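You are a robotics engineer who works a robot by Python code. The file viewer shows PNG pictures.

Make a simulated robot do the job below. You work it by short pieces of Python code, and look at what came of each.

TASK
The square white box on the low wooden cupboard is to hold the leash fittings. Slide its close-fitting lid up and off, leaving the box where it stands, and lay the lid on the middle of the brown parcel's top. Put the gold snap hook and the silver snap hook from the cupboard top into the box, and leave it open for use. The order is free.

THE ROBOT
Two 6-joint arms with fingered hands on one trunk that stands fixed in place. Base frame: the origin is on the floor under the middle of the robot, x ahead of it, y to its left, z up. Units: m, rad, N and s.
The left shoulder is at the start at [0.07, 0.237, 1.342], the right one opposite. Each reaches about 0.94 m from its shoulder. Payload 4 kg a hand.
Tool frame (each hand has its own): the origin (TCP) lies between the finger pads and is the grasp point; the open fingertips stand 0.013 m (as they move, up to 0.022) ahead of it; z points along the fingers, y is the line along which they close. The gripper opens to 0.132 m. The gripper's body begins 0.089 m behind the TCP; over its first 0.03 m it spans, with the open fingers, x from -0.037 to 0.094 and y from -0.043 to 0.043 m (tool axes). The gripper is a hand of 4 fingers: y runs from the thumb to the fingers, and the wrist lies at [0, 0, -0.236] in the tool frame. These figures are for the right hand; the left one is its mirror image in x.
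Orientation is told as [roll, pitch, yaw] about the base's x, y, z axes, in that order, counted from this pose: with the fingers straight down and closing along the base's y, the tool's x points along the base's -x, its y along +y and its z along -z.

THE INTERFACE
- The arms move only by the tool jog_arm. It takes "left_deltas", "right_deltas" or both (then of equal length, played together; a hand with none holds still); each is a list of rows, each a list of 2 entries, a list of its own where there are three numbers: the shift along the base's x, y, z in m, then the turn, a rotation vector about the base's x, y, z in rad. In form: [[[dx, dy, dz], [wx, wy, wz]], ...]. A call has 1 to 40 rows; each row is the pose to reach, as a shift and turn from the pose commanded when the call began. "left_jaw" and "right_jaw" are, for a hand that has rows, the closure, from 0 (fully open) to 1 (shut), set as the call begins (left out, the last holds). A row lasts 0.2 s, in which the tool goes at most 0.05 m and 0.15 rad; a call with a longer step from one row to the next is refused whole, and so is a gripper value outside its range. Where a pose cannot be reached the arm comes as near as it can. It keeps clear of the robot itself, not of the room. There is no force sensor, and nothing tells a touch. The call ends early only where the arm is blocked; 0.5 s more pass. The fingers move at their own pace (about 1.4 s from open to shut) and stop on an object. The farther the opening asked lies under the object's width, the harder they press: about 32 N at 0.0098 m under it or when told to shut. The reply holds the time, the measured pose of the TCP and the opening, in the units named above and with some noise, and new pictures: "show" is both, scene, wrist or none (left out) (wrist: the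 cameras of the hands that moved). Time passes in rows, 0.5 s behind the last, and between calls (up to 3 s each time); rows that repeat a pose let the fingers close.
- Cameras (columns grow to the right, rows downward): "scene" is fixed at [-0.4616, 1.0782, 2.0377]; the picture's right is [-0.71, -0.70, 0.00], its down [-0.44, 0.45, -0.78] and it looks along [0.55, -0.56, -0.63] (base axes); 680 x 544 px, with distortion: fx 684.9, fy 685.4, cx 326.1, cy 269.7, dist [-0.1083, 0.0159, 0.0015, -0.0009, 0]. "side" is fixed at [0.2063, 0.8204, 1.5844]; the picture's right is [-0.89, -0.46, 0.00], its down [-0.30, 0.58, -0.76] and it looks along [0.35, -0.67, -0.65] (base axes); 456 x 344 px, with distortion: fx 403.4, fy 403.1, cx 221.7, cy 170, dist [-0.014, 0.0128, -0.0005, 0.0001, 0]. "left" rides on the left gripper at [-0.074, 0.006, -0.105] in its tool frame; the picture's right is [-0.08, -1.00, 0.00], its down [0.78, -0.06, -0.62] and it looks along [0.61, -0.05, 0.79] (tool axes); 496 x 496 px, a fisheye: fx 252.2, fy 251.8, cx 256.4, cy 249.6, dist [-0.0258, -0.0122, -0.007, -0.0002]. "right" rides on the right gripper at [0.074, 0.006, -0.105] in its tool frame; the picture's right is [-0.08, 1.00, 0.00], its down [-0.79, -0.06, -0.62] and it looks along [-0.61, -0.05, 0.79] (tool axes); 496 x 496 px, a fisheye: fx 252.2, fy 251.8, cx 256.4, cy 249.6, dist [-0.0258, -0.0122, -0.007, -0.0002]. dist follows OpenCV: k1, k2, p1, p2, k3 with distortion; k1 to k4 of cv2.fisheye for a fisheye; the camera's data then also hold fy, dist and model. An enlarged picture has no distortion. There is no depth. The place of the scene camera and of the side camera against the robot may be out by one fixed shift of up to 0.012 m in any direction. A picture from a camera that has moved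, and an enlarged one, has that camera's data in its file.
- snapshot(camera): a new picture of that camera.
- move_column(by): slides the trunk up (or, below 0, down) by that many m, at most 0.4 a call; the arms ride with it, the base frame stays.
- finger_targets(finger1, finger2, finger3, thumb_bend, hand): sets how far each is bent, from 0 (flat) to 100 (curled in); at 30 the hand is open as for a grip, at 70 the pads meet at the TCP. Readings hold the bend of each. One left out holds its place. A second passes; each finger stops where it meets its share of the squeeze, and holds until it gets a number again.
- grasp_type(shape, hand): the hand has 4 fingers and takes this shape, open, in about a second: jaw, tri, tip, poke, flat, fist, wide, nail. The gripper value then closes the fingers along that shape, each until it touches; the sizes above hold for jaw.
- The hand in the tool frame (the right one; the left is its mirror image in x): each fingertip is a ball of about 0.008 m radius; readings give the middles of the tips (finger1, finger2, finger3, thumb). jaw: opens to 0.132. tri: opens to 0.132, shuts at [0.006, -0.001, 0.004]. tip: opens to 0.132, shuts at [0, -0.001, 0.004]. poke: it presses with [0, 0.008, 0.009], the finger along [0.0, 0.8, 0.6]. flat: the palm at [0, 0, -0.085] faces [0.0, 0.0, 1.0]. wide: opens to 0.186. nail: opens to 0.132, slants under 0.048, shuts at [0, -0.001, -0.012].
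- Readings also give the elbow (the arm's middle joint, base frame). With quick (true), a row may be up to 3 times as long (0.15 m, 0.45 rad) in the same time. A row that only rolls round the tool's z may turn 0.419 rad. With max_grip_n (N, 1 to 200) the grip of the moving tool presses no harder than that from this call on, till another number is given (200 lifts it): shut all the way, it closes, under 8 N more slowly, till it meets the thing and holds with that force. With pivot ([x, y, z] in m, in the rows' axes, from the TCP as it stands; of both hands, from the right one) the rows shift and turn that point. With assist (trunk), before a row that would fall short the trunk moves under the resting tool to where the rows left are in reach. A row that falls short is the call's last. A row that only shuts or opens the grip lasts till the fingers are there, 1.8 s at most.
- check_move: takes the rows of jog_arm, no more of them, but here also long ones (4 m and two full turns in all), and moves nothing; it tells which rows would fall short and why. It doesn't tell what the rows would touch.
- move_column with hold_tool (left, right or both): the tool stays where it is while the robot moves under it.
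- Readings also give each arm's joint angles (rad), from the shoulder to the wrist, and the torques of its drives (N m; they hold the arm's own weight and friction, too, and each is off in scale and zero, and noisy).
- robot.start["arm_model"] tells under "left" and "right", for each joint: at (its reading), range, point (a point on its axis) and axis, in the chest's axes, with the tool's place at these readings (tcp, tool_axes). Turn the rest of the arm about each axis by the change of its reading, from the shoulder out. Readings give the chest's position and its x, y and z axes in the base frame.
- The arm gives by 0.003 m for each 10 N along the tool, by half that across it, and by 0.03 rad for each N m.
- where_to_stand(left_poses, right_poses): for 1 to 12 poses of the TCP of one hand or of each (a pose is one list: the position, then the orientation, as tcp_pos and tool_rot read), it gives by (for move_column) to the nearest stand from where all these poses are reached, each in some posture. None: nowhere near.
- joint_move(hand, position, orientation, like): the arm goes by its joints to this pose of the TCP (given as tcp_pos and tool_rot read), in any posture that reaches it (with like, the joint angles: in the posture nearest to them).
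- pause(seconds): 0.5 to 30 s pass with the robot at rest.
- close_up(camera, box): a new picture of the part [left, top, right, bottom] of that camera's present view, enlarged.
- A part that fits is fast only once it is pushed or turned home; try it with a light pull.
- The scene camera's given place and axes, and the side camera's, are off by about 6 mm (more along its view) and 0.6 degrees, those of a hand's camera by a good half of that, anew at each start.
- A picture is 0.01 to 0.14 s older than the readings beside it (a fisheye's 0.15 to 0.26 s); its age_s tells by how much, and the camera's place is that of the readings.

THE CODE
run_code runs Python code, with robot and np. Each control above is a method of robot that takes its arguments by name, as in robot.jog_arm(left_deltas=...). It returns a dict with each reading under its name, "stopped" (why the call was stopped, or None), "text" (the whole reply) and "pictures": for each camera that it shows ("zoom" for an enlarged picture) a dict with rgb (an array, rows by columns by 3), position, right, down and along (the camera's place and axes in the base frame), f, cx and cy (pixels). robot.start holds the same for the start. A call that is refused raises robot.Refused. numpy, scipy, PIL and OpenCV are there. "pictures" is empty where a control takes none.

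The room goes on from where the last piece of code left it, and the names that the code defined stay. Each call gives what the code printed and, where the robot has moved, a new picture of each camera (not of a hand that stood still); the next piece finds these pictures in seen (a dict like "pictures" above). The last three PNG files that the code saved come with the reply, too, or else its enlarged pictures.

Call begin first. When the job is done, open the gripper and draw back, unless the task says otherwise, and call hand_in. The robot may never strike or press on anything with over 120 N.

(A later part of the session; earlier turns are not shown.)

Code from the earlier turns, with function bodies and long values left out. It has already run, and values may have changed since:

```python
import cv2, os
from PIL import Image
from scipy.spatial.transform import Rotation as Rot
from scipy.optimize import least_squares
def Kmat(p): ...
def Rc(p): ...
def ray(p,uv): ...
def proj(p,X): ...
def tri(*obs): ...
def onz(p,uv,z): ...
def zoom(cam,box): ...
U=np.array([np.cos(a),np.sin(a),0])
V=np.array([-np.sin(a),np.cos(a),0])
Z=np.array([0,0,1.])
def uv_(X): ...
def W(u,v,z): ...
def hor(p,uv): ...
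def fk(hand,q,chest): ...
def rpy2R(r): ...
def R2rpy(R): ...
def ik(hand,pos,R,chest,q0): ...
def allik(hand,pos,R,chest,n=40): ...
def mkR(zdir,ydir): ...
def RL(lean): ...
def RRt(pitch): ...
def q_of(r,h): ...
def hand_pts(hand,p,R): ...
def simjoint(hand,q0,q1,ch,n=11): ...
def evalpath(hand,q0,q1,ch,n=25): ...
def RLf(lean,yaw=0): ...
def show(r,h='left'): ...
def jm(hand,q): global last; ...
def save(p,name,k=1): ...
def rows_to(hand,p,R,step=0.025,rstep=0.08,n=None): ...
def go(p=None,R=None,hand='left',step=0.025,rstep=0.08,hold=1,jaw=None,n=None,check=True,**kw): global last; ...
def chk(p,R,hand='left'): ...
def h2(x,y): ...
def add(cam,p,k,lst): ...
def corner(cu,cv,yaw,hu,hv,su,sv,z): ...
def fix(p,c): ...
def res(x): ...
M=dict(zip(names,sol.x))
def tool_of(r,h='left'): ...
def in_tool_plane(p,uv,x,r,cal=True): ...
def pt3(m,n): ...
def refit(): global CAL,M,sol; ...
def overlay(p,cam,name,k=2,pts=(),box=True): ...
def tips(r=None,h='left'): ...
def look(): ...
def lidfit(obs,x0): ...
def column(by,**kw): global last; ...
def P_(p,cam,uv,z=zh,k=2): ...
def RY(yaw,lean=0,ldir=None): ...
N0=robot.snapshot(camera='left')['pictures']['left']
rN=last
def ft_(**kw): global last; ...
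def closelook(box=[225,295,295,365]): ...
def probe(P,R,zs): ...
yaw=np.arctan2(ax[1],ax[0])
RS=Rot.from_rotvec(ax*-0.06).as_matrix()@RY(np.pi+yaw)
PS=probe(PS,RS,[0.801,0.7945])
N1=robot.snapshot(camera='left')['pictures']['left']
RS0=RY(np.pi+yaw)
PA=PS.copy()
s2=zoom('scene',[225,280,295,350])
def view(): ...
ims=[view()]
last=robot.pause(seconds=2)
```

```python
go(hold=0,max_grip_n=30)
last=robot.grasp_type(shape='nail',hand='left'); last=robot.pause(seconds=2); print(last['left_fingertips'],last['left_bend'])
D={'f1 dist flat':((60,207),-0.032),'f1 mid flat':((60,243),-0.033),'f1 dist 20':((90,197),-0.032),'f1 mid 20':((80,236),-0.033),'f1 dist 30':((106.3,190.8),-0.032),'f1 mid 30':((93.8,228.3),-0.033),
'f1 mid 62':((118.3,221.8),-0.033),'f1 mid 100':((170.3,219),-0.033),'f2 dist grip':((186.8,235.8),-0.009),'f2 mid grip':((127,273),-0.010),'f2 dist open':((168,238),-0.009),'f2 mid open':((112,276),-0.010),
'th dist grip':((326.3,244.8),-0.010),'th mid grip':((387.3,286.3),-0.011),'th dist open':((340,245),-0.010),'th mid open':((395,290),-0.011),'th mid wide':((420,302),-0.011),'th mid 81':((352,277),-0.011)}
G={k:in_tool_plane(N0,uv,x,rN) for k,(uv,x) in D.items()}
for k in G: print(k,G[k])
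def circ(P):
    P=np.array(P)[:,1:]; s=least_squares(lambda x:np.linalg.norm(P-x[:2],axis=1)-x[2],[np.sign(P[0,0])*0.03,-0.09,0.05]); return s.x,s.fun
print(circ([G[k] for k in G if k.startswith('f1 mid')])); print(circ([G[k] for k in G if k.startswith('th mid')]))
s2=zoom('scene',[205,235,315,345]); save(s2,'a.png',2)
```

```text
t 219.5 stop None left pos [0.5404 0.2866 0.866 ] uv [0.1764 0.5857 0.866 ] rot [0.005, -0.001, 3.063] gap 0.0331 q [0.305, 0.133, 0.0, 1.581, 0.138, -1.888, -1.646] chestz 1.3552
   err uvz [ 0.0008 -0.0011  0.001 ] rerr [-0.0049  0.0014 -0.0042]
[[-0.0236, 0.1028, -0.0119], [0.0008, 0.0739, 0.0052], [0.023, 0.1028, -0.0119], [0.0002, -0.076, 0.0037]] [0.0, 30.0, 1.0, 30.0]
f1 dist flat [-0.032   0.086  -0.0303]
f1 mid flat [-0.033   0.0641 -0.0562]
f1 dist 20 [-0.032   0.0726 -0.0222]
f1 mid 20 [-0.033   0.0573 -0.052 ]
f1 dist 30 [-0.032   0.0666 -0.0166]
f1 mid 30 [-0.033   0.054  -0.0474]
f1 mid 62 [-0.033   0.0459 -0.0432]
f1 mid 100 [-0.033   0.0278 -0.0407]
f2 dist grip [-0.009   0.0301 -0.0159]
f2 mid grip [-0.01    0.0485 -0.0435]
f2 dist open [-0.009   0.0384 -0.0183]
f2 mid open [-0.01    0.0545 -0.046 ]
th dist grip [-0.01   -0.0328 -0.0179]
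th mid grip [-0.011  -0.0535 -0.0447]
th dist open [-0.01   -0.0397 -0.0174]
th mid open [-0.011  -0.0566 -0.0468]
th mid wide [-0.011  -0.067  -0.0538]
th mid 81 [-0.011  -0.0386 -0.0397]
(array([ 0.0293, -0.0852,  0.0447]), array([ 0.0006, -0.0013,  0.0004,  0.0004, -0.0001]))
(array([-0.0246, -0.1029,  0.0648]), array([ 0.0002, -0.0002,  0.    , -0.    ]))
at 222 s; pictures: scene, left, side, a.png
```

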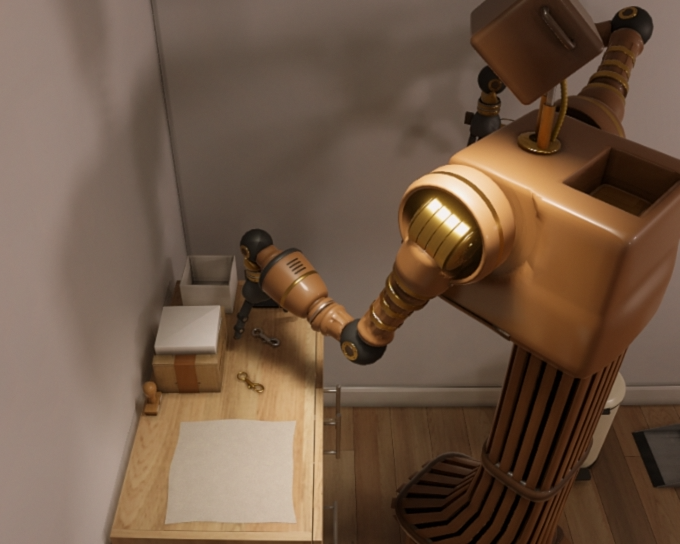

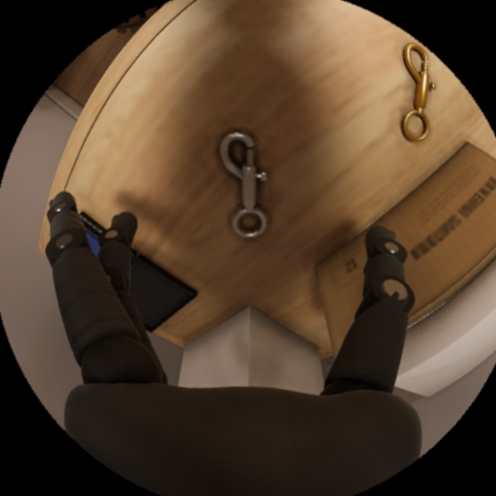

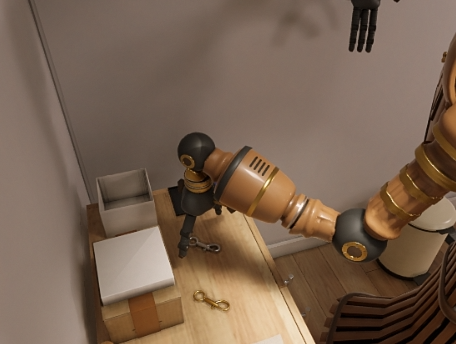

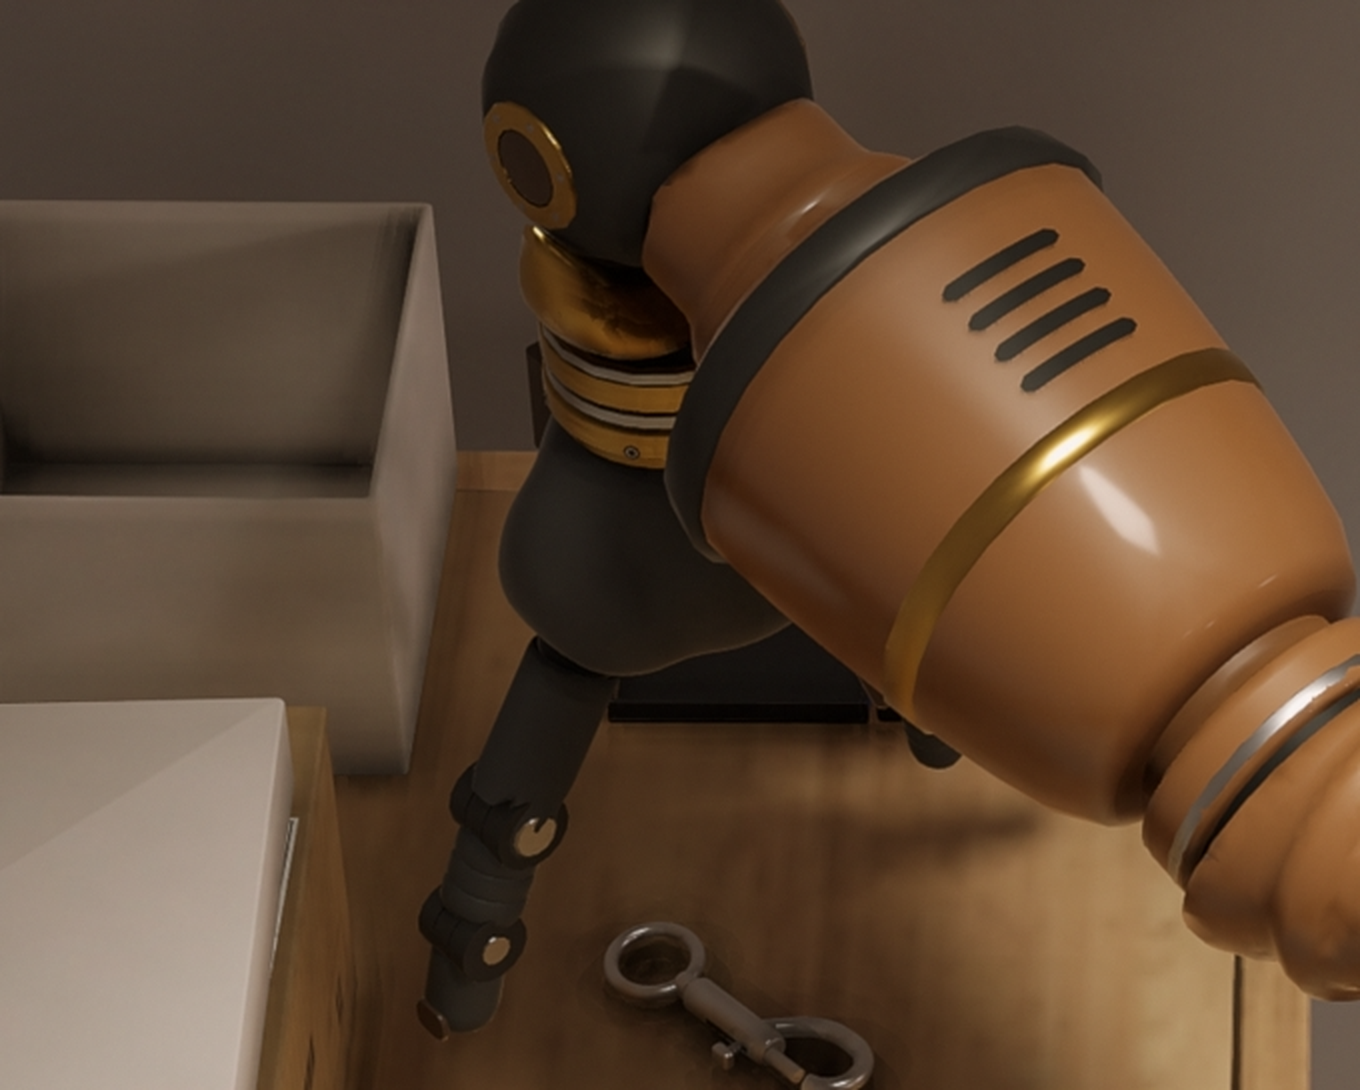

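```python
from scipy.optimize import minimize
def chain(x,P,rs,n=4):
    out=[]
    for (a,b),(ra,rb) in zip(zip(P[:-1],P[1:]),zip(rs[:-1],rs[1:])):
        for t in np.linspace(0,1,n+1)[:-1]: out.append([x,a[0]+(b[0]-a[0])*t,a[1]+(b[1]-a[1])*t,ra+(rb-ra)*t])
    out.append([x,P[-1][0],P[-1][1],rs[-1]]); return out
def model(spare=('flat','crept'),hook=True):
    L=[]; rs=[0.011,0.011,0.0095,0.009]
    SP={'flat':[(0.029,-0.085),(0.064,-0.056),(0.086,-0.030),(0.104,-0.010)],'crept':[(0.029,-0.085),(0.057,-0.052),(0.0726,-0.022),(0.085,0.003)]}
    for k in spare:
        for x in(-0.023,0.023): L+=chain(x,SP[k],rs,6)
    L+=chain(0,[(0.029,-0.085),(0.052,-0.045),(0.035,-0.017),(0.012,-0.011)],rs)
    for x in(-0.003,0.003): L+=chain(x,[(-0.027,-0.098),(-0.0555,-0.046),(-0.037,-0.018),(-0.016,-0.0125)],[0.0125,0.012,0.0105,0.009])
    for x in np.linspace(-0.027,0.027,4):
        for y in np.linspace(-0.033,0.033,5):
            for z in(-0.098,-0.112,-0.126): L.append([x,y,z,0.013])
    for x in(-0.084,-0.068,-0.05):
        for y in(-0.004,0.016):
            for z in(-0.099,-0.115): L.append([x,y,z,0.01])
    for z in(-0.15,-0.18,-0.21,-0.236): L.append([0,0,z,0.042])
    nh=len(L)
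    if hook: L+=[[-0.044,0.004,-0.007,0.003],[-0.04,0.012,-0.007,0.003],[-0.04,-0.005,-0.007,0.003],[-0.028,0.014,-0.007,0.003],[0.039,-0.002,-0.007,0.003],[0.035,0.007,-0.007,0.003],[0.035,-0.011,-0.007,0.003],[0.026,0.01,-0.007,0.003],[0.026,-0.014,-0.007,0.003]]
    return np.array(L),nh
BOX=dict(u=M['bu']-0.0015,v=M['bv'],hi=0.0605,ho=0.065,rim=0.899,floor=0.806)
def sdf(X):
    u=X@U-BOX['u']; v=X@V-BOX['v']; z=X[...,2]
    au,av=np.abs(u),np.abs(v)
    din=BOX['hi']-np.maximum(au,av)
    dout=np.hypot(np.maximum(au-BOX['ho'],0),np.maximum(av-BOX['ho'],0))+np.minimum(np.maximum(au,av)-BOX['ho'],0)
    dh=np.maximum(din,dout); dz=z-BOX['rim']
    d=np.hypot(np.maximum(dh,0),np.maximum(dz,0))+np.minimum(np.maximum(dh,dz),0)
    d=np.minimum(d,z-BOX['floor']); d=np.minimum(d,0.85-X@V)
    pu=np.abs(X@U-M['pu'])-0.10; pv=np.abs(X@V-M['pv'])-0.078; pz=z-0.926
    dp=np.sqrt(np.maximum(pu,0)**2+np.maximum(pv,0)**2+np.maximum(pz,0)**2)+np.minimum(np.maximum(np.maximum(pu,pv),pz),0)
    return np.minimum(d,dp)
def clear(p,R,L,ups=(0,)):
    X=p+L[:,:3]@R.T; return np.min([sdf(X+Z*h)-L[:,3] for h in ups],0)
UPS=np.arange(0,0.09,0.008)
def pose_of(x): return W(x[0],x[1],x[2]),rpy2R([0,0,x[5]])@Rot.from_euler('xy',[x[3],x[4]]).as_matrix()
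HC=np.array([-0.011,0,-0.007])
def optimise(L,x0,marg=0.004,maxpitch=0.5):
    def f(x): p,R=pose_of(x); return (p+R@HC)[2]*100
    def g(x):
        p,R=pose_of(x); w=p-R[:,2]*0.236
        return np.r_[(clear(p,R,L,UPS)-marg)*100,(0.67-np.linalg.norm(w[:2]-[0.07,0.237]))*100]
    s=minimize(f,x0,constraints=[dict(type='ineq',fun=g)],method='SLSQP',bounds=[(0.27,0.41),(0.67,0.81),(0.8,0.95),(-1.0,1.0),(-maxpitch,maxpitch),(-7,7)],options=dict(maxiter=150))
    return s.x,f(s.x)/100,g(s.x).min()/100
for spare in[('flat','crept'),('flat',)]:
    L,nh=model(spare); R_=[]; rs_=np.random.RandomState(1)
    for yaw0 in np.radians([-180,-135,-90,-45,135]):
        for roll0 in(-0.5,0.3,0.5,0.7):
            x,fz,gm=optimise(L,[0.345,0.742,0.90,roll0,0,yaw0])
            if gm>-0.0005: R_.append((fz,x))
    R_.sort(key=lambda t:t[0]); print(spare)
    for fz,x in R_[:10]: print('  hook over floor',round(fz-0.005-0.806,4),x[:3],np.degrees(x[3:]).round(1))
```

```text
('flat', 'crept')
  hook over floor 0.0252 [0.409  0.67   0.8377] [ -51.9   28.6 -401.1]
  hook over floor 0.0435 [0.3662 0.7632 0.8509] [ -35.1   10.8 -114.1]
  hook over floor 0.0435 [0.3662 0.7632 0.8509] [ -35.1   10.8 -114.1]
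  hook over floor 0.0448 [0.3624 0.7685 0.8506] [-33.7   2.9 -94.9]
  hook over floor 0.0459 [0.3681 0.7224 0.8536] [ -28.7   14.  -183. ]
  hook over floor 0.0459 [0.3681 0.7224 0.8536] [ -28.7   14.  -183. ]
  hook over floor 0.0488 [0.3462 0.7234 0.8579] [-29.7  20.2 164.2]
  hook over floor 0.0488 [0.3462 0.7234 0.8579] [-29.7  20.2 164.2]
  hook over floor 0.0839 [0.3675 0.6714 0.8931] [  48.    14.4 -291.4]
  hook over floor 0.0885 [0.2919 0.7371 0.8959] [-11.5  15.8 -45.3]
('flat',)
  hook over floor 0.0337 [0.3622 0.7674 0.8393] [-27.7   3.8 -96.6]
  hook over floor 0.0337 [0.3622 0.7674 0.8393] [-27.7   3.8 -96.6]
  hook over floor 0.0337 [0.3622 0.7674 0.8393] [-27.7   3.8 -96.6]
  hook over floor 0.0359 [0.3684 0.7248 0.8427] [ -23.9   10.7 -178.5]
  hook over floor 0.0359 [0.3684 0.7248 0.8427] [-23.9  10.7 181.5]
  hook over floor 0.0359 [0.3684 0.7248 0.8427] [-23.9  10.7 181.5]
  hook over floor 0.0387 [0.3592 0.7347 0.8446] [ -25.7    6.3 -110.2]
  hook over floor 0.0603 [0.3379 0.7247 0.864 ] [ 2.8 -2.1 76.2]
  hook over floor 0.0745 [0.3667 0.67   0.8874] [-57.3  28.6 294.3]
  hook over floor 0.0806 [0.326  0.7326 0.8831] [  3.1  -8.3 -45.3]
at 222 s; pictures: none, as the robot has not moved
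```

```python
go(jaw=0.84,hold=9); print(last['left_fingertips'],last['left_bend'])
PA[2]=0.83; go(PA,RS,step=0.008,rstep=0.03,hold=3)
Kz=zoom('left',[165,110,345,290]); save(Kz,'a.png',2)
```

```text
t 226.8 stop None left pos [0.5404 0.2866 0.866 ] uv [0.1764 0.5857 0.866 ] rot [0.005, -0.001, 3.063] gap 0.0204 q [0.305, 0.133, 0.0, 1.581, 0.136, -1.888, -1.646] chestz 1.3552
   err uvz [ 0.0008 -0.0011  0.001 ] rerr [-0.0049  0.0014 -0.0042]
[[-0.023, 0.1034, -0.0131], [0.0001, 0.0181, -0.0113], [0.0236, 0.1, -0.0101], [0.0, -0.0204, -0.012]] [1.0, 69.0, 2.0, 53.0]
t 228.4 stop None left pos [0.54   0.2884 0.8308] uv [0.1748 0.5867 0.8308] rot [0.059, 0.001, 3.064] gap 0.0204 q [0.288, 0.157, 0.0, 1.494, 0.215, -1.789, -1.648] chestz 1.3552
   err uvz [-0.0007 -0.0001  0.0008] rerr [ 0.0009 -0.0011 -0.0032]
at 228 s; pictures: scene, left, side, a.png
```

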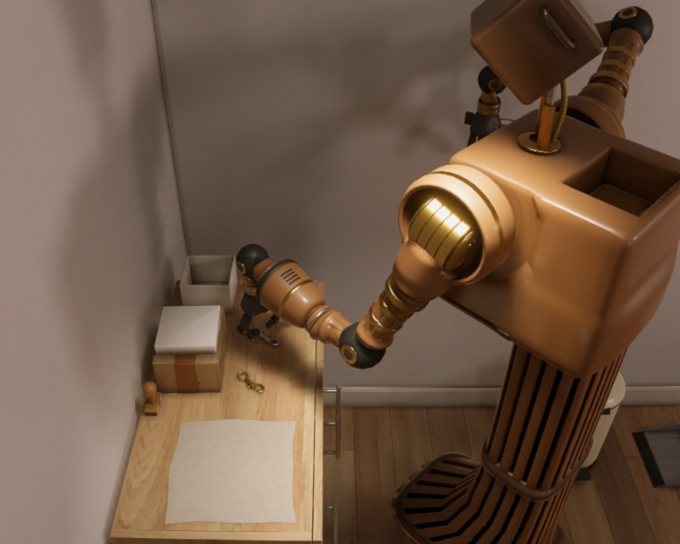

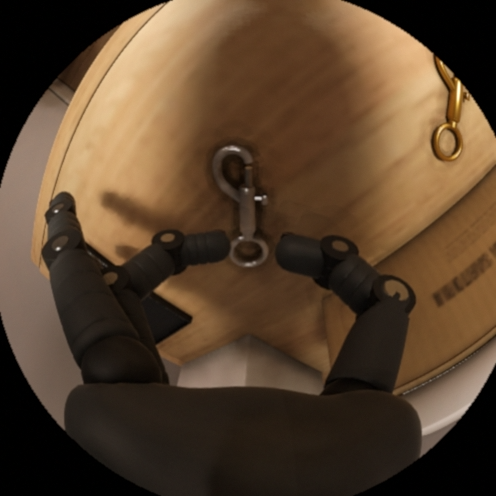

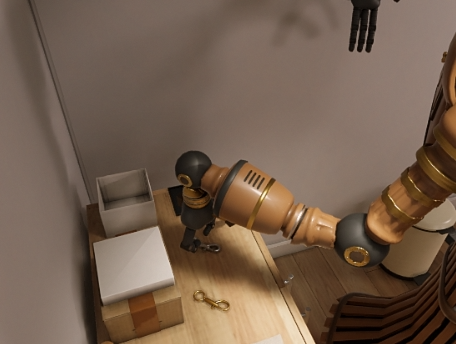

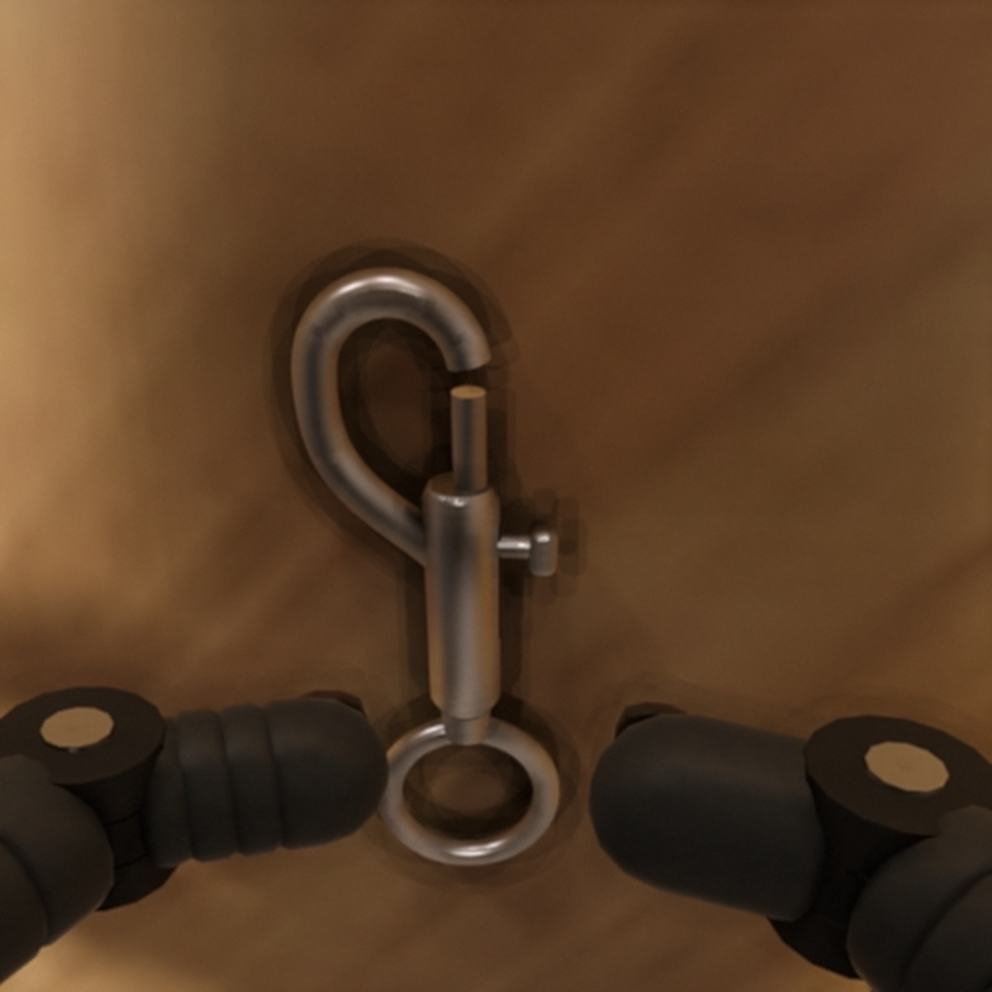

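```python
b0=P_(Kz,'left',(465,703),0.8055); b1=P_(Kz,'left',(460,490),0.8055); kn=P_(Kz,'left',(544,552),0.8055); print(b0,b1,kn)
ax=(b0-b1)/np.linalg.norm(b0-b1); yaw=np.arctan2(ax[1],ax[0]); print('yaw',yaw)
c=b0-ax*0.0105; print('grip at',c)
RS=Rot.from_rotvec(ax*-0.06).as_matrix()@RY(np.pi+yaw)
PS=c-RS@np.array([0,0.0025,-0.008])+np.array([0.0005,0.0005,0]); PS[2]=0.85
go(PS,RS,step=0.008,rstep=0.03,hold=0)
ft_(finger1=100,finger3=100)
for i in range(4):
    last=robot.pause(seconds=2); print(last['left_fingertips'],last['left_bend'])
PS[2]=0.812; go(PS,RS,step=0.008,hold=1,max_grip_n=5)
PS=probe(PS,RS,[0.801,0.7945])
def view2():
    a=zoom('scene',[235,308,290,358])['rgb']; b=zoom('side',[172,222,232,272])['rgb']; c=zoom('left',[170,130,340,300])['rgb']
    return np.hstack([cv2.resize(x,(int(x.shape[1]*450/x.shape[0]),450)) for x in (a,b,c)])
Image.fromarray(view2()).save('a.png')
```

```text
[0.5546 0.2833 0.8055] [0.5237 0.2834 0.8055] [0.5316 0.2937 0.8055]
yaw -0.004114115231873491
grip at [0.5441 0.2833 0.8055]
t 229.4 stop None left pos [0.5448 0.2863 0.8509] uv [0.1797 0.5886 0.8509] rot [0.061, 0.001, 3.137] gap 0.0204 q [0.305, 0.157, 0.0, 1.531, 0.216, -1.836, -1.564] chestz 1.3552
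   err uvz [-0.0002  0.0005  0.0009] rerr [-0.001  -0.001  -0.0005]
None gap 0.0594 fingers [45.0, 69.0, 43.0, 94.0] [[-0.0236, 0.0472, 0.0116], [0.0001, 0.0181, -0.0113], [0.0224, 0.0498, 0.0131], [0.0002, -0.0209, -0.0098]]
[[-0.0233, -0.0206, -0.0188], [0.0001, 0.0181, -0.0113], [0.0234, -0.0185, -0.0148], [0.0002, -0.0201, -0.0111]] [88.0, 69.0, 86.0, 50.0]
[[-0.0234, -0.0219, -0.0435], [0.0001, 0.0181, -0.0113], [0.0231, -0.0223, -0.0441], [-0.0006, -0.0201, -0.0136]] [100.0, 69.0, 100.0, 55.0]
[[-0.0234, -0.0219, -0.0435], [0.0001, 0.0181, -0.0113], [0.0231, -0.0223, -0.0441], [-0.0006, -0.0198, -0.0125]] [100.0, 69.0, 100.0, 56.0]
[[-0.0234, -0.0219, -0.0435], [0.0001, 0.0181, -0.0113], [0.0231, -0.0223, -0.0441], [-0.0006, -0.0198, -0.0125]] [100.0, 69.0, 100.0, 55.0]
t 240.3 stop None left pos [0.5443 0.2858 0.8127] uv [0.1797 0.5879 0.8127] rot [0.061, -0.001, 3.137] gap 0.0245 q [0.293, 0.145, 0.0, 1.436, 0.199, -1.733, -1.585] chestz 1.3552
   err uvz [-0.0002 -0.0002  0.0007] rerr [-0.001   0.001  -0.0005]
t 241.9 stop None left pos [0.5444 0.2847 0.8028] uv [0.1806 0.5872 0.8028] rot [0.061, 0.001, 3.137] gap 0.0245 q [0.29, 0.141, 0.0, 1.41, 0.197, -1.703, -1.59] chestz 1.3552
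   err uvz [ 0.0007 -0.0009  0.0018] rerr [-0.001  -0.001  -0.0005]
      z 0.801 meas 0.8028 tq [16.62, 3.56, 0.12, 7.87, -0.08, -0.04, 0.06] tips [-0.0435 -0.0113 -0.0441 -0.0125]
t 243.3 stop None left pos [0.5445 0.284  0.7975] uv [0.1811 0.5868 0.7975] rot [0.057, 0.0, 3.138] gap 0.0235 q [0.29, 0.138, 0.0, 1.396, 0.19, -1.688, -1.592] chestz 1.3552
   err uvz [ 0.0012 -0.0014  0.003 ] rerr [ 0.003  -0.      0.0005]
      z 0.7945 meas 0.7975 tq [15.05, 2.36, -0.04, 6.84, 0.13, 0.04, 0.08] tips [-0.0435 -0.0113 -0.0441 -0.0135]
at 243 s; pictures: scene, left, side, a.png
```

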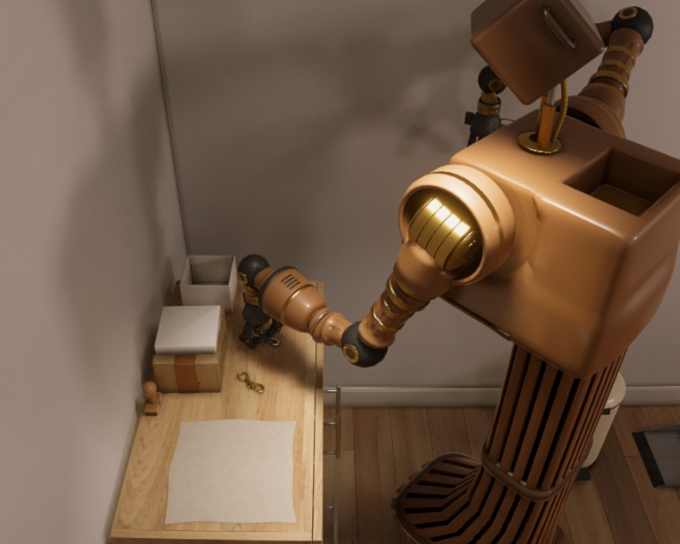

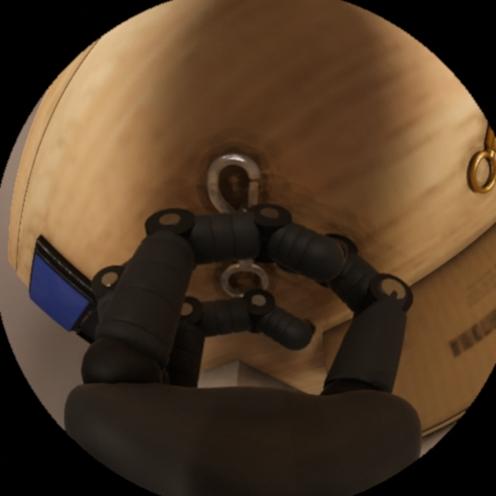

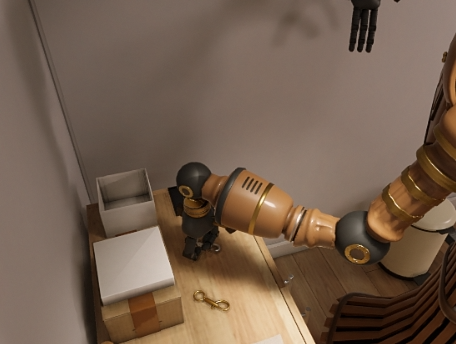

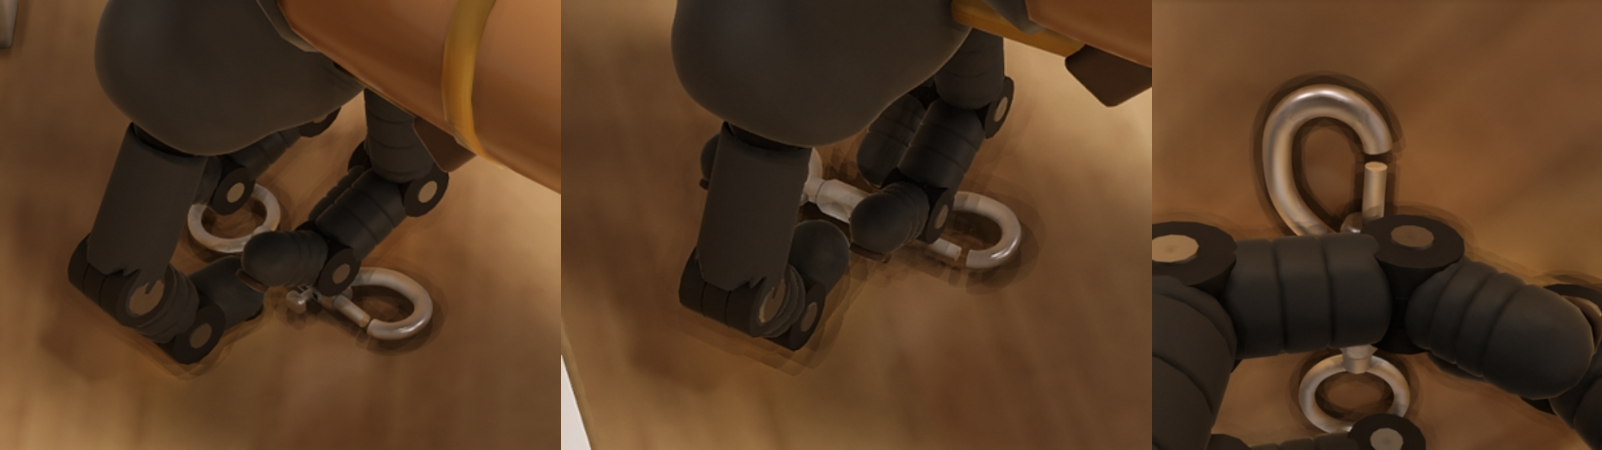

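```python
def sep():
    f=np.array(last['left_fingertips']); return float(np.linalg.norm(f[1]-f[3])),f[1],f[3]
ft_(thumb_bend=82)
for i in range(3):
    last=robot.pause(seconds=1); print(sep(),last['left_bend'])
ims=[view2()]
for dz in [0.003,0.005,0.007,0.010,0.014]:
    go(PS+Z*dz,RS,n=1,hold=0); print('   ',sep(),last['left_bend'])
    if sep()[0]<0.018: break
ims.append(view2())
Image.fromarray(np.vstack(ims)).save('a.png')
```

```text
None gap 0.0247 fingers [100.0, 69.0, 100.0, 58.0] [[-0.0234, -0.0219, -0.0435], [0.0001, 0.0181, -0.0113], [0.0231, -0.0223, -0.0441], [-0.0007, -0.018, -0.0124]]
(0.03530283274752891, array([ 0.0001,  0.0181, -0.0113]), array([-0.0003, -0.0172, -0.0115])) [100.0, 69.0, 100.0, 57.0]
(0.03530283274752891, array([ 0.0001,  0.0181, -0.0113]), array([-0.0003, -0.0172, -0.0115])) [100.0, 69.0, 100.0, 57.0]
(0.03530283274752891, array([ 0.0001,  0.0181, -0.0113]), array([-0.0003, -0.0172, -0.0115])) [100.0, 69.0, 100.0, 58.0]
t 247.8 stop None left pos [0.5438 0.2846 0.7998] uv [0.1802 0.5867 0.7998] rot [0.057, 0.0, 3.137] gap 0.0254 q [0.29, 0.138, 0.0, 1.403, 0.192, -1.695, -1.59] chestz 1.3561
   err uvz [ 0.0003 -0.0014  0.0023] rerr [ 0.003  -0.     -0.0005]
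    (0.03540028248474862, array([ 0.0001,  0.0181, -0.0113]), array([ 0.0002, -0.0173, -0.0112])) [100.0, 69.0, 100.0, 57.0]
t 248.5 stop None left pos [0.5427 0.2848 0.8016] uv [0.1793 0.5861 0.8016] rot [0.059, 0.001, 3.139] gap 0.0266 q [0.29, 0.14, 0.0, 1.405, 0.194, -1.698, -1.59] chestz 1.3561
   err uvz [-0.0006 -0.0021  0.0021] rerr [ 0.001  -0.001   0.0015]
    (0.03384154251803543, array([ 0.0001,  0.0181, -0.0113]), array([-0.0004, -0.0157, -0.0097])) [100.0, 69.0, 100.0, 61.0]
t 249.2 stop None left pos [0.5434 0.2864 0.8042] uv [0.1787 0.5877 0.8042] rot [0.059, 0.001, 3.139] gap 0.0285 q [0.288, 0.141, 0.0, 1.414, 0.197, -1.705, -1.588] chestz 1.3561
   err uvz [-0.0012 -0.0004  0.0027] rerr [ 0.001  -0.001   0.0015]
    (0.0318348865240635, array([ 0.0001,  0.0181, -0.0113]), array([ 0.0005, -0.0136, -0.0084])) [100.0, 69.0, 100.0, 62.0]
t 249.8 stop None left pos [0.5444 0.2844 0.8055] uv [0.1808 0.587  0.8055] rot [0.059, 0.001, 3.139] gap 0.0281 q [0.291, 0.141, 0.0, 1.417, 0.195, -1.712, -1.588] chestz 1.3561
   err uvz [ 0.0009 -0.0011  0.001 ] rerr [ 0.001  -0.001   0.0015]
    (0.0318348865240635, array([ 0.0001,  0.0181, -0.0113]), array([ 0.0005, -0.0136, -0.0084])) [100.0, 69.0, 100.0, 63.0]
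t 250.2 stop None left pos [0.5442 0.2843 0.8079] uv [0.1807 0.5868 0.8079] rot [0.059, 0.001, 3.139] gap 0.0287 q [0.293, 0.141, 0.0, 1.428, 0.197, -1.723, -1.587] chestz 1.3561
   err uvz [ 0.0008 -0.0014 -0.0006] rerr [ 0.001  -0.001   0.0015]
    (0.0318348865240635, array([ 0.0001,  0.0181, -0.0113]), array([ 0.0005, -0.0136, -0.0084])) [100.0, 69.0, 100.0, 63.0]
at 250 s; pictures: scene, left, side, a.png
```

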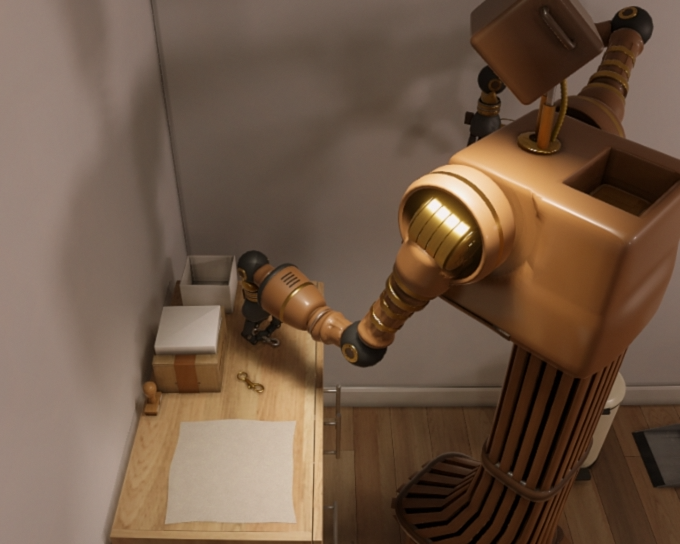

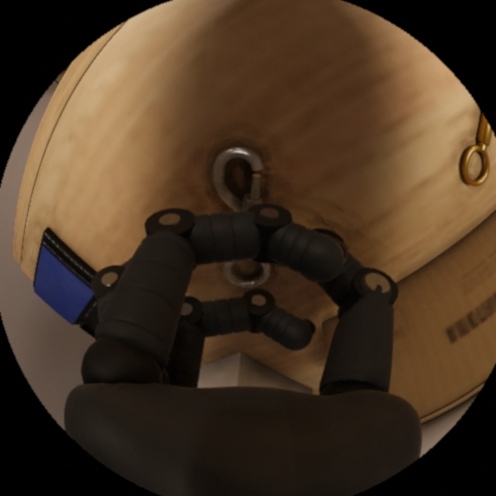

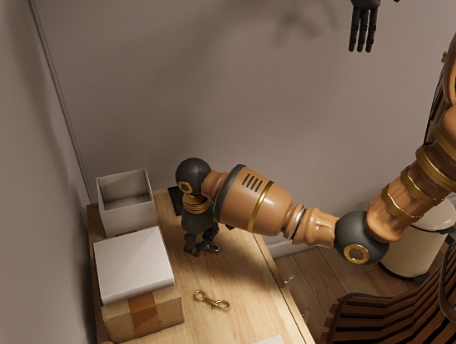

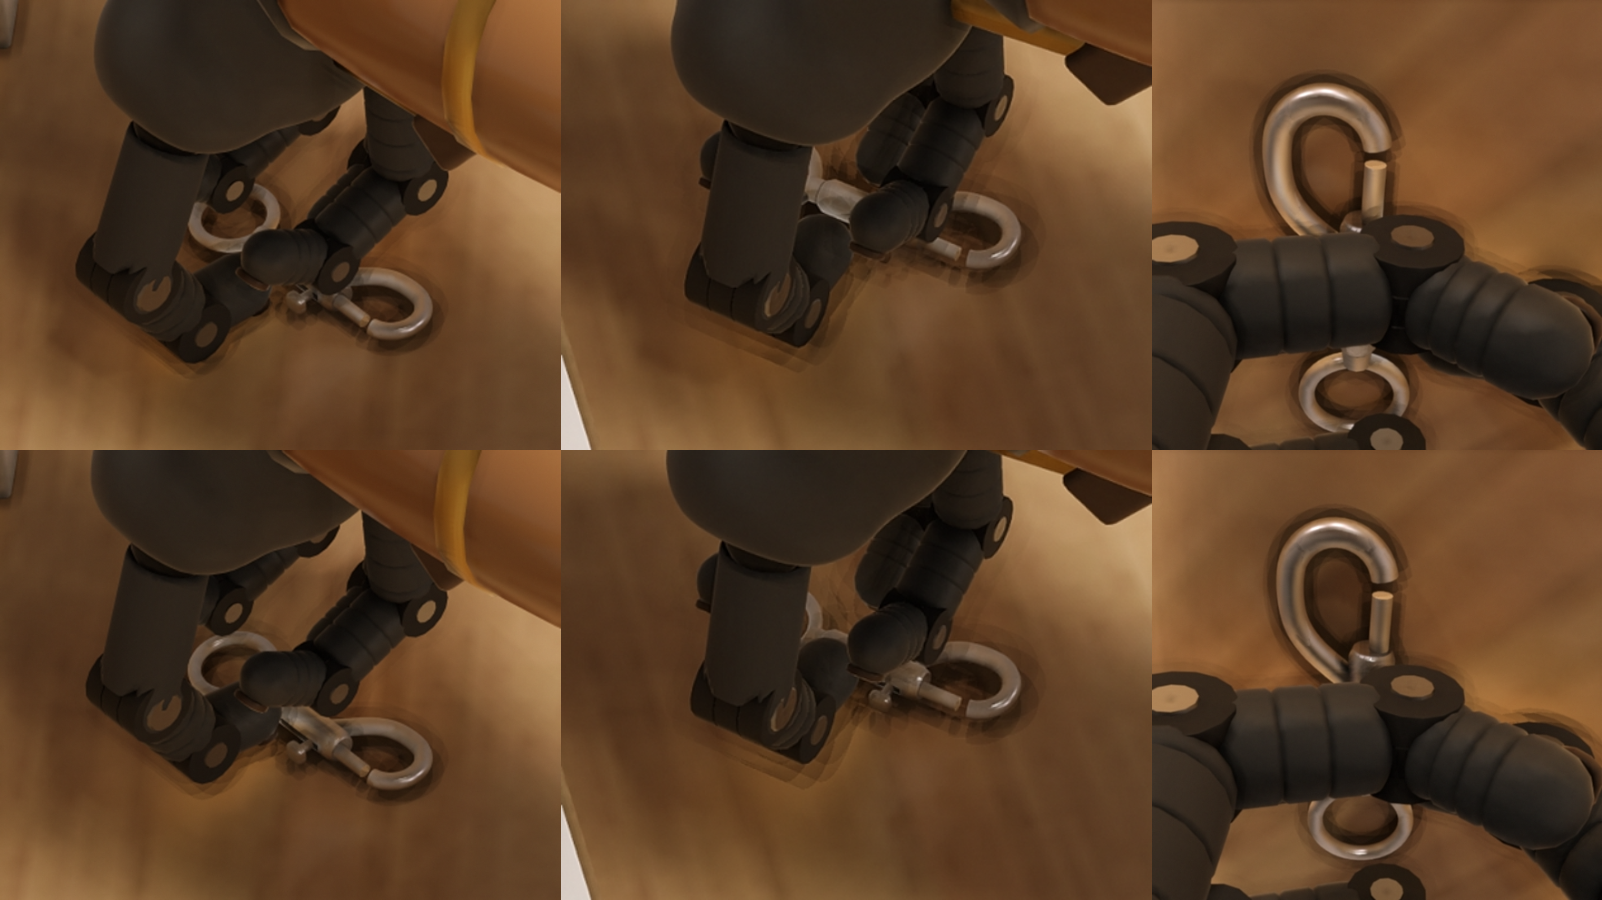

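```python
PA=PS.copy(); PA[2]=0.855
go(PA,RS,step=0.008,hold=0,max_grip_n=30)
last=robot.grasp_type(shape='nail',hand='left'); last=robot.pause(seconds=2); print(last['left_fingertips'],last['left_bend'])
go(jaw=0.84,hold=9); print(last['left_fingertips'],last['left_bend'])
PS=c-RS@np.array([0,-0.001,-0.008])+np.array([0.0005,0.0005,0]); PS[2]=0.812
go(PS,RS,step=0.008,hold=1)
PS=probe(PS,RS,[0.801,0.7945])
Kz=zoom('left',[205,190,305,290]); save(Kz,'a.png',1)
```

```text
t 251.8 stop None left pos [0.5441 0.2865 0.8563] uv [0.1791 0.5883 0.8563] rot [0.059, 0.001, 3.139] gap 0.0287 q [0.309, 0.157, 0.0, 1.539, 0.216, -1.848, -1.562] chestz 1.3561
   err uvz [-0.0008  0.0001  0.0013] rerr [ 0.001  -0.001   0.0015]
[[-0.0234, 0.103, -0.0119], [0.0003, 0.0743, 0.0055], [0.0229, 0.1028, -0.012], [0.0004, -0.0757, 0.003]] [0.0, 30.0, 2.0, 30.0]
t 259.1 stop None left pos [0.5443 0.2862 0.8563] uv [0.1794 0.5882 0.8563] rot [0.059, 0.001, 3.139] gap 0.0207 q [0.309, 0.157, 0.0, 1.538, 0.216, -1.848, -1.562] chestz 1.3561
   err uvz [-0.0005  0.      0.0013] rerr [ 0.001  -0.001   0.0015]
[[-0.0227, 0.1008, -0.01], [0.0003, 0.0176, -0.0116], [0.0231, 0.1017, -0.0107], [0.0005, -0.0205, -0.0128]] [2.0, 70.0, 1.0, 52.0]
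t 260.7 stop None left pos [0.5462 0.2816 0.8132] uv [0.184  0.5863 0.8132] rot [0.059, -0.001, 3.139] gap 0.0207 q [0.295, 0.138, 0.0, 1.435, 0.192, -1.733, -1.583] chestz 1.3561
   err uvz [0.0017 0.0006 0.0012] rerr [0.001  0.001  0.0015]
t 262.0 stop None left pos [0.5454 0.2821 0.8029] uv [0.1831 0.5861 0.8029] rot [0.059, 0.001, 3.139] gap 0.0207 q [0.291, 0.134, 0.0, 1.408, 0.19, -1.703, -1.588] chestz 1.3561
   err uvz [0.0008 0.0004 0.0019] rerr [ 0.001  -0.001   0.0015]
      z 0.801 meas 0.8029 tq [16.54, 3.94, -0.07, 7.9, -0.02, -0.03, 0.05] tips [-0.01   -0.0116 -0.0107 -0.0128]
t 263.1 stop None left pos [0.5458 0.2823 0.7977] uv [0.1833 0.5865 0.7977] rot [0.057, 0.0, 3.138] gap 0.021 q [0.291, 0.133, 0.0, 1.395, 0.185, -1.688, -1.59] chestz 1.3561
   err uvz [0.0009 0.0008 0.0032] rerr [ 0.003  -0.      0.0005]
      z 0.7945 meas 0.7977 tq [15.8, 2.51, -0.24, 7.09, 0.1, 0.15, 0.1] tips [-0.01   -0.0116 -0.0107 -0.0128]
at 263 s; pictures: scene, left, side, a.png
```

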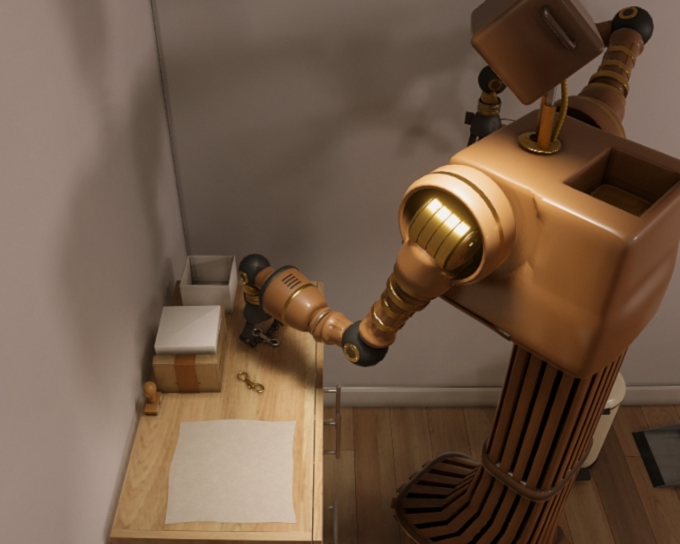

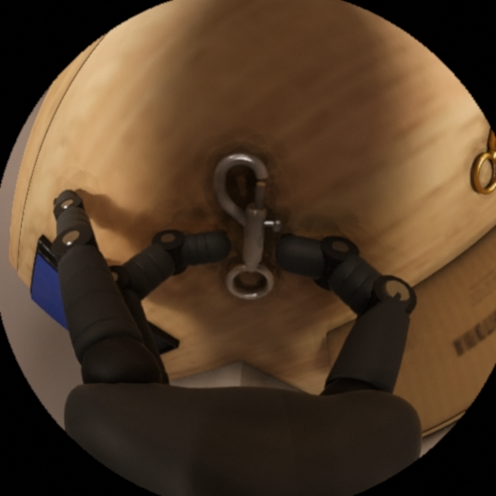

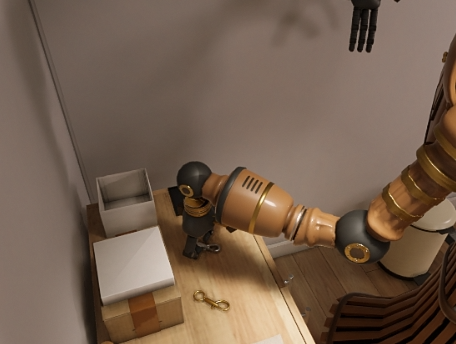

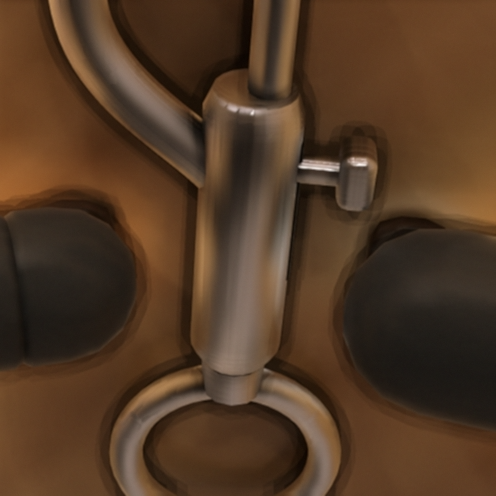

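```python
def pinch_lift(PS,RS):
    go(jaw=1,n=1,hold=0,max_grip_n=5); print(last['left_fingertips'],last['left_bend'])
    for dz in [0.003,0.005,0.007,0.010]:
        go(PS+Z*dz,RS,n=1,hold=0); print('   ',last['left_fingertips'],last['left_bend'])
        if last['left_finger_gap']<0.001: return False
    go(PS+Z*0.024,RS,step=0.004,hold=10); print('   ',last['left_fingertips'],last['left_bend'])
    return last['left_finger_gap']>0.002
print(pinch_lift(PS,RS))
s2,Kz=closelook()
```

```text
t 264.6 stop None left pos [0.5447 0.281  0.797 ] uv [0.1834 0.5848 0.797 ] rot [0.061, 0.0, 3.139] gap 0.0048 q [0.291, 0.133, 0.0, 1.395, 0.188, -1.688, -1.592] chestz 1.3561
   err uvz [ 0.001  -0.0009  0.0025] rerr [-0.001   0.      0.0015]
[[-0.0233, 0.0942, -0.0055], [0.0007, 0.0077, -0.0111], [0.0226, 0.0915, -0.0039], [-0.0002, -0.0143, -0.0133]] [10.0, 74.0, 10.0, 90.0]
t 265.3 stop None left pos [0.5449 0.2801 0.7989] uv [0.1842 0.5843 0.7989] rot [0.063, -0.002, 3.138] gap 0.0043 q [0.291, 0.133, 0.0, 1.4, 0.194, -1.695, -1.588] chestz 1.3561
   err uvz [ 0.0018 -0.0013  0.0014] rerr [-0.003   0.002   0.0005]
    [[-0.0229, 0.0886, -0.0018], [0.0007, 0.0077, -0.0111], [0.0228, 0.0885, -0.0017], [-0.0002, -0.0143, -0.0133]] [15.0, 74.0, 16.0, 90.0]
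t 265.9 stop None left pos [0.5443 0.2802 0.8007] uv [0.1837 0.584  0.8007] rot [0.065, 0.0, 3.138] gap 0.0043 q [0.29, 0.136, 0.0, 1.408, 0.197, -1.7, -1.588] chestz 1.3561
   err uvz [ 0.0013 -0.0017  0.0012] rerr [-0.005   0.      0.0005]
    [[-0.0224, 0.0863, 0.0003], [0.0007, 0.0077, -0.0111], [0.0228, 0.0852, -0.0002], [-0.0002, -0.0143, -0.0133]] [19.0, 74.0, 19.0, 90.0]
t 266.5 stop None left pos [0.5439 0.281  0.8018] uv [0.1828 0.5843 0.8018] rot [0.062, 0.0, 3.137] gap 0.0043 q [0.291, 0.134, 0.0, 1.41, 0.194, -1.705, -1.588] chestz 1.356
   err uvz [ 0.0005 -0.0014  0.0003] rerr [-0.002   0.     -0.0005]
    [[-0.0231, 0.0847, 0.0009], [0.0007, 0.0077, -0.0111], [0.0223, 0.0834, 0.0008], [-0.0002, -0.0143, -0.0133]] [20.0, 74.0, 21.0, 90.0]
t 267.1 stop None left pos [0.5434 0.2816 0.8048] uv [0.1821 0.5843 0.8048] rot [0.06, 0.0, 3.138] gap 0.0043 q [0.29, 0.136, 0.0, 1.421, 0.19, -1.712, -1.587] chestz 1.3561
   err uvz [-0.0003 -0.0014  0.0003] rerr [-0.     -0.      0.0005]
    [[-0.0222, 0.0831, 0.0011], [0.0007, 0.0077, -0.0111], [0.0225, 0.0821, 0.0002], [-0.0002, -0.0143, -0.0133]] [22.0, 74.0, 22.0, 90.0]
t 269.9 stop None left pos [0.5449 0.2822 0.8197] uv [0.1827 0.5858 0.8197] rot [0.06, 0.0, 3.138] gap 0.0043 q [0.295, 0.138, 0.0, 1.456, 0.194, -1.752, -1.58] chestz 1.3561
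   err uvz [0.0003 0.0001 0.0012] rerr [-0.     -0.      0.0005]
    [[-0.0222, 0.0831, 0.0011], [0.0007, 0.0077, -0.0111], [0.0233, 0.0823, 0.0014], [-0.0002, -0.0143, -0.0133]] [22.0, 74.0, 22.0, 90.0]
True
at 270 s; pictures: scene, left, side, a.png, b.png
```

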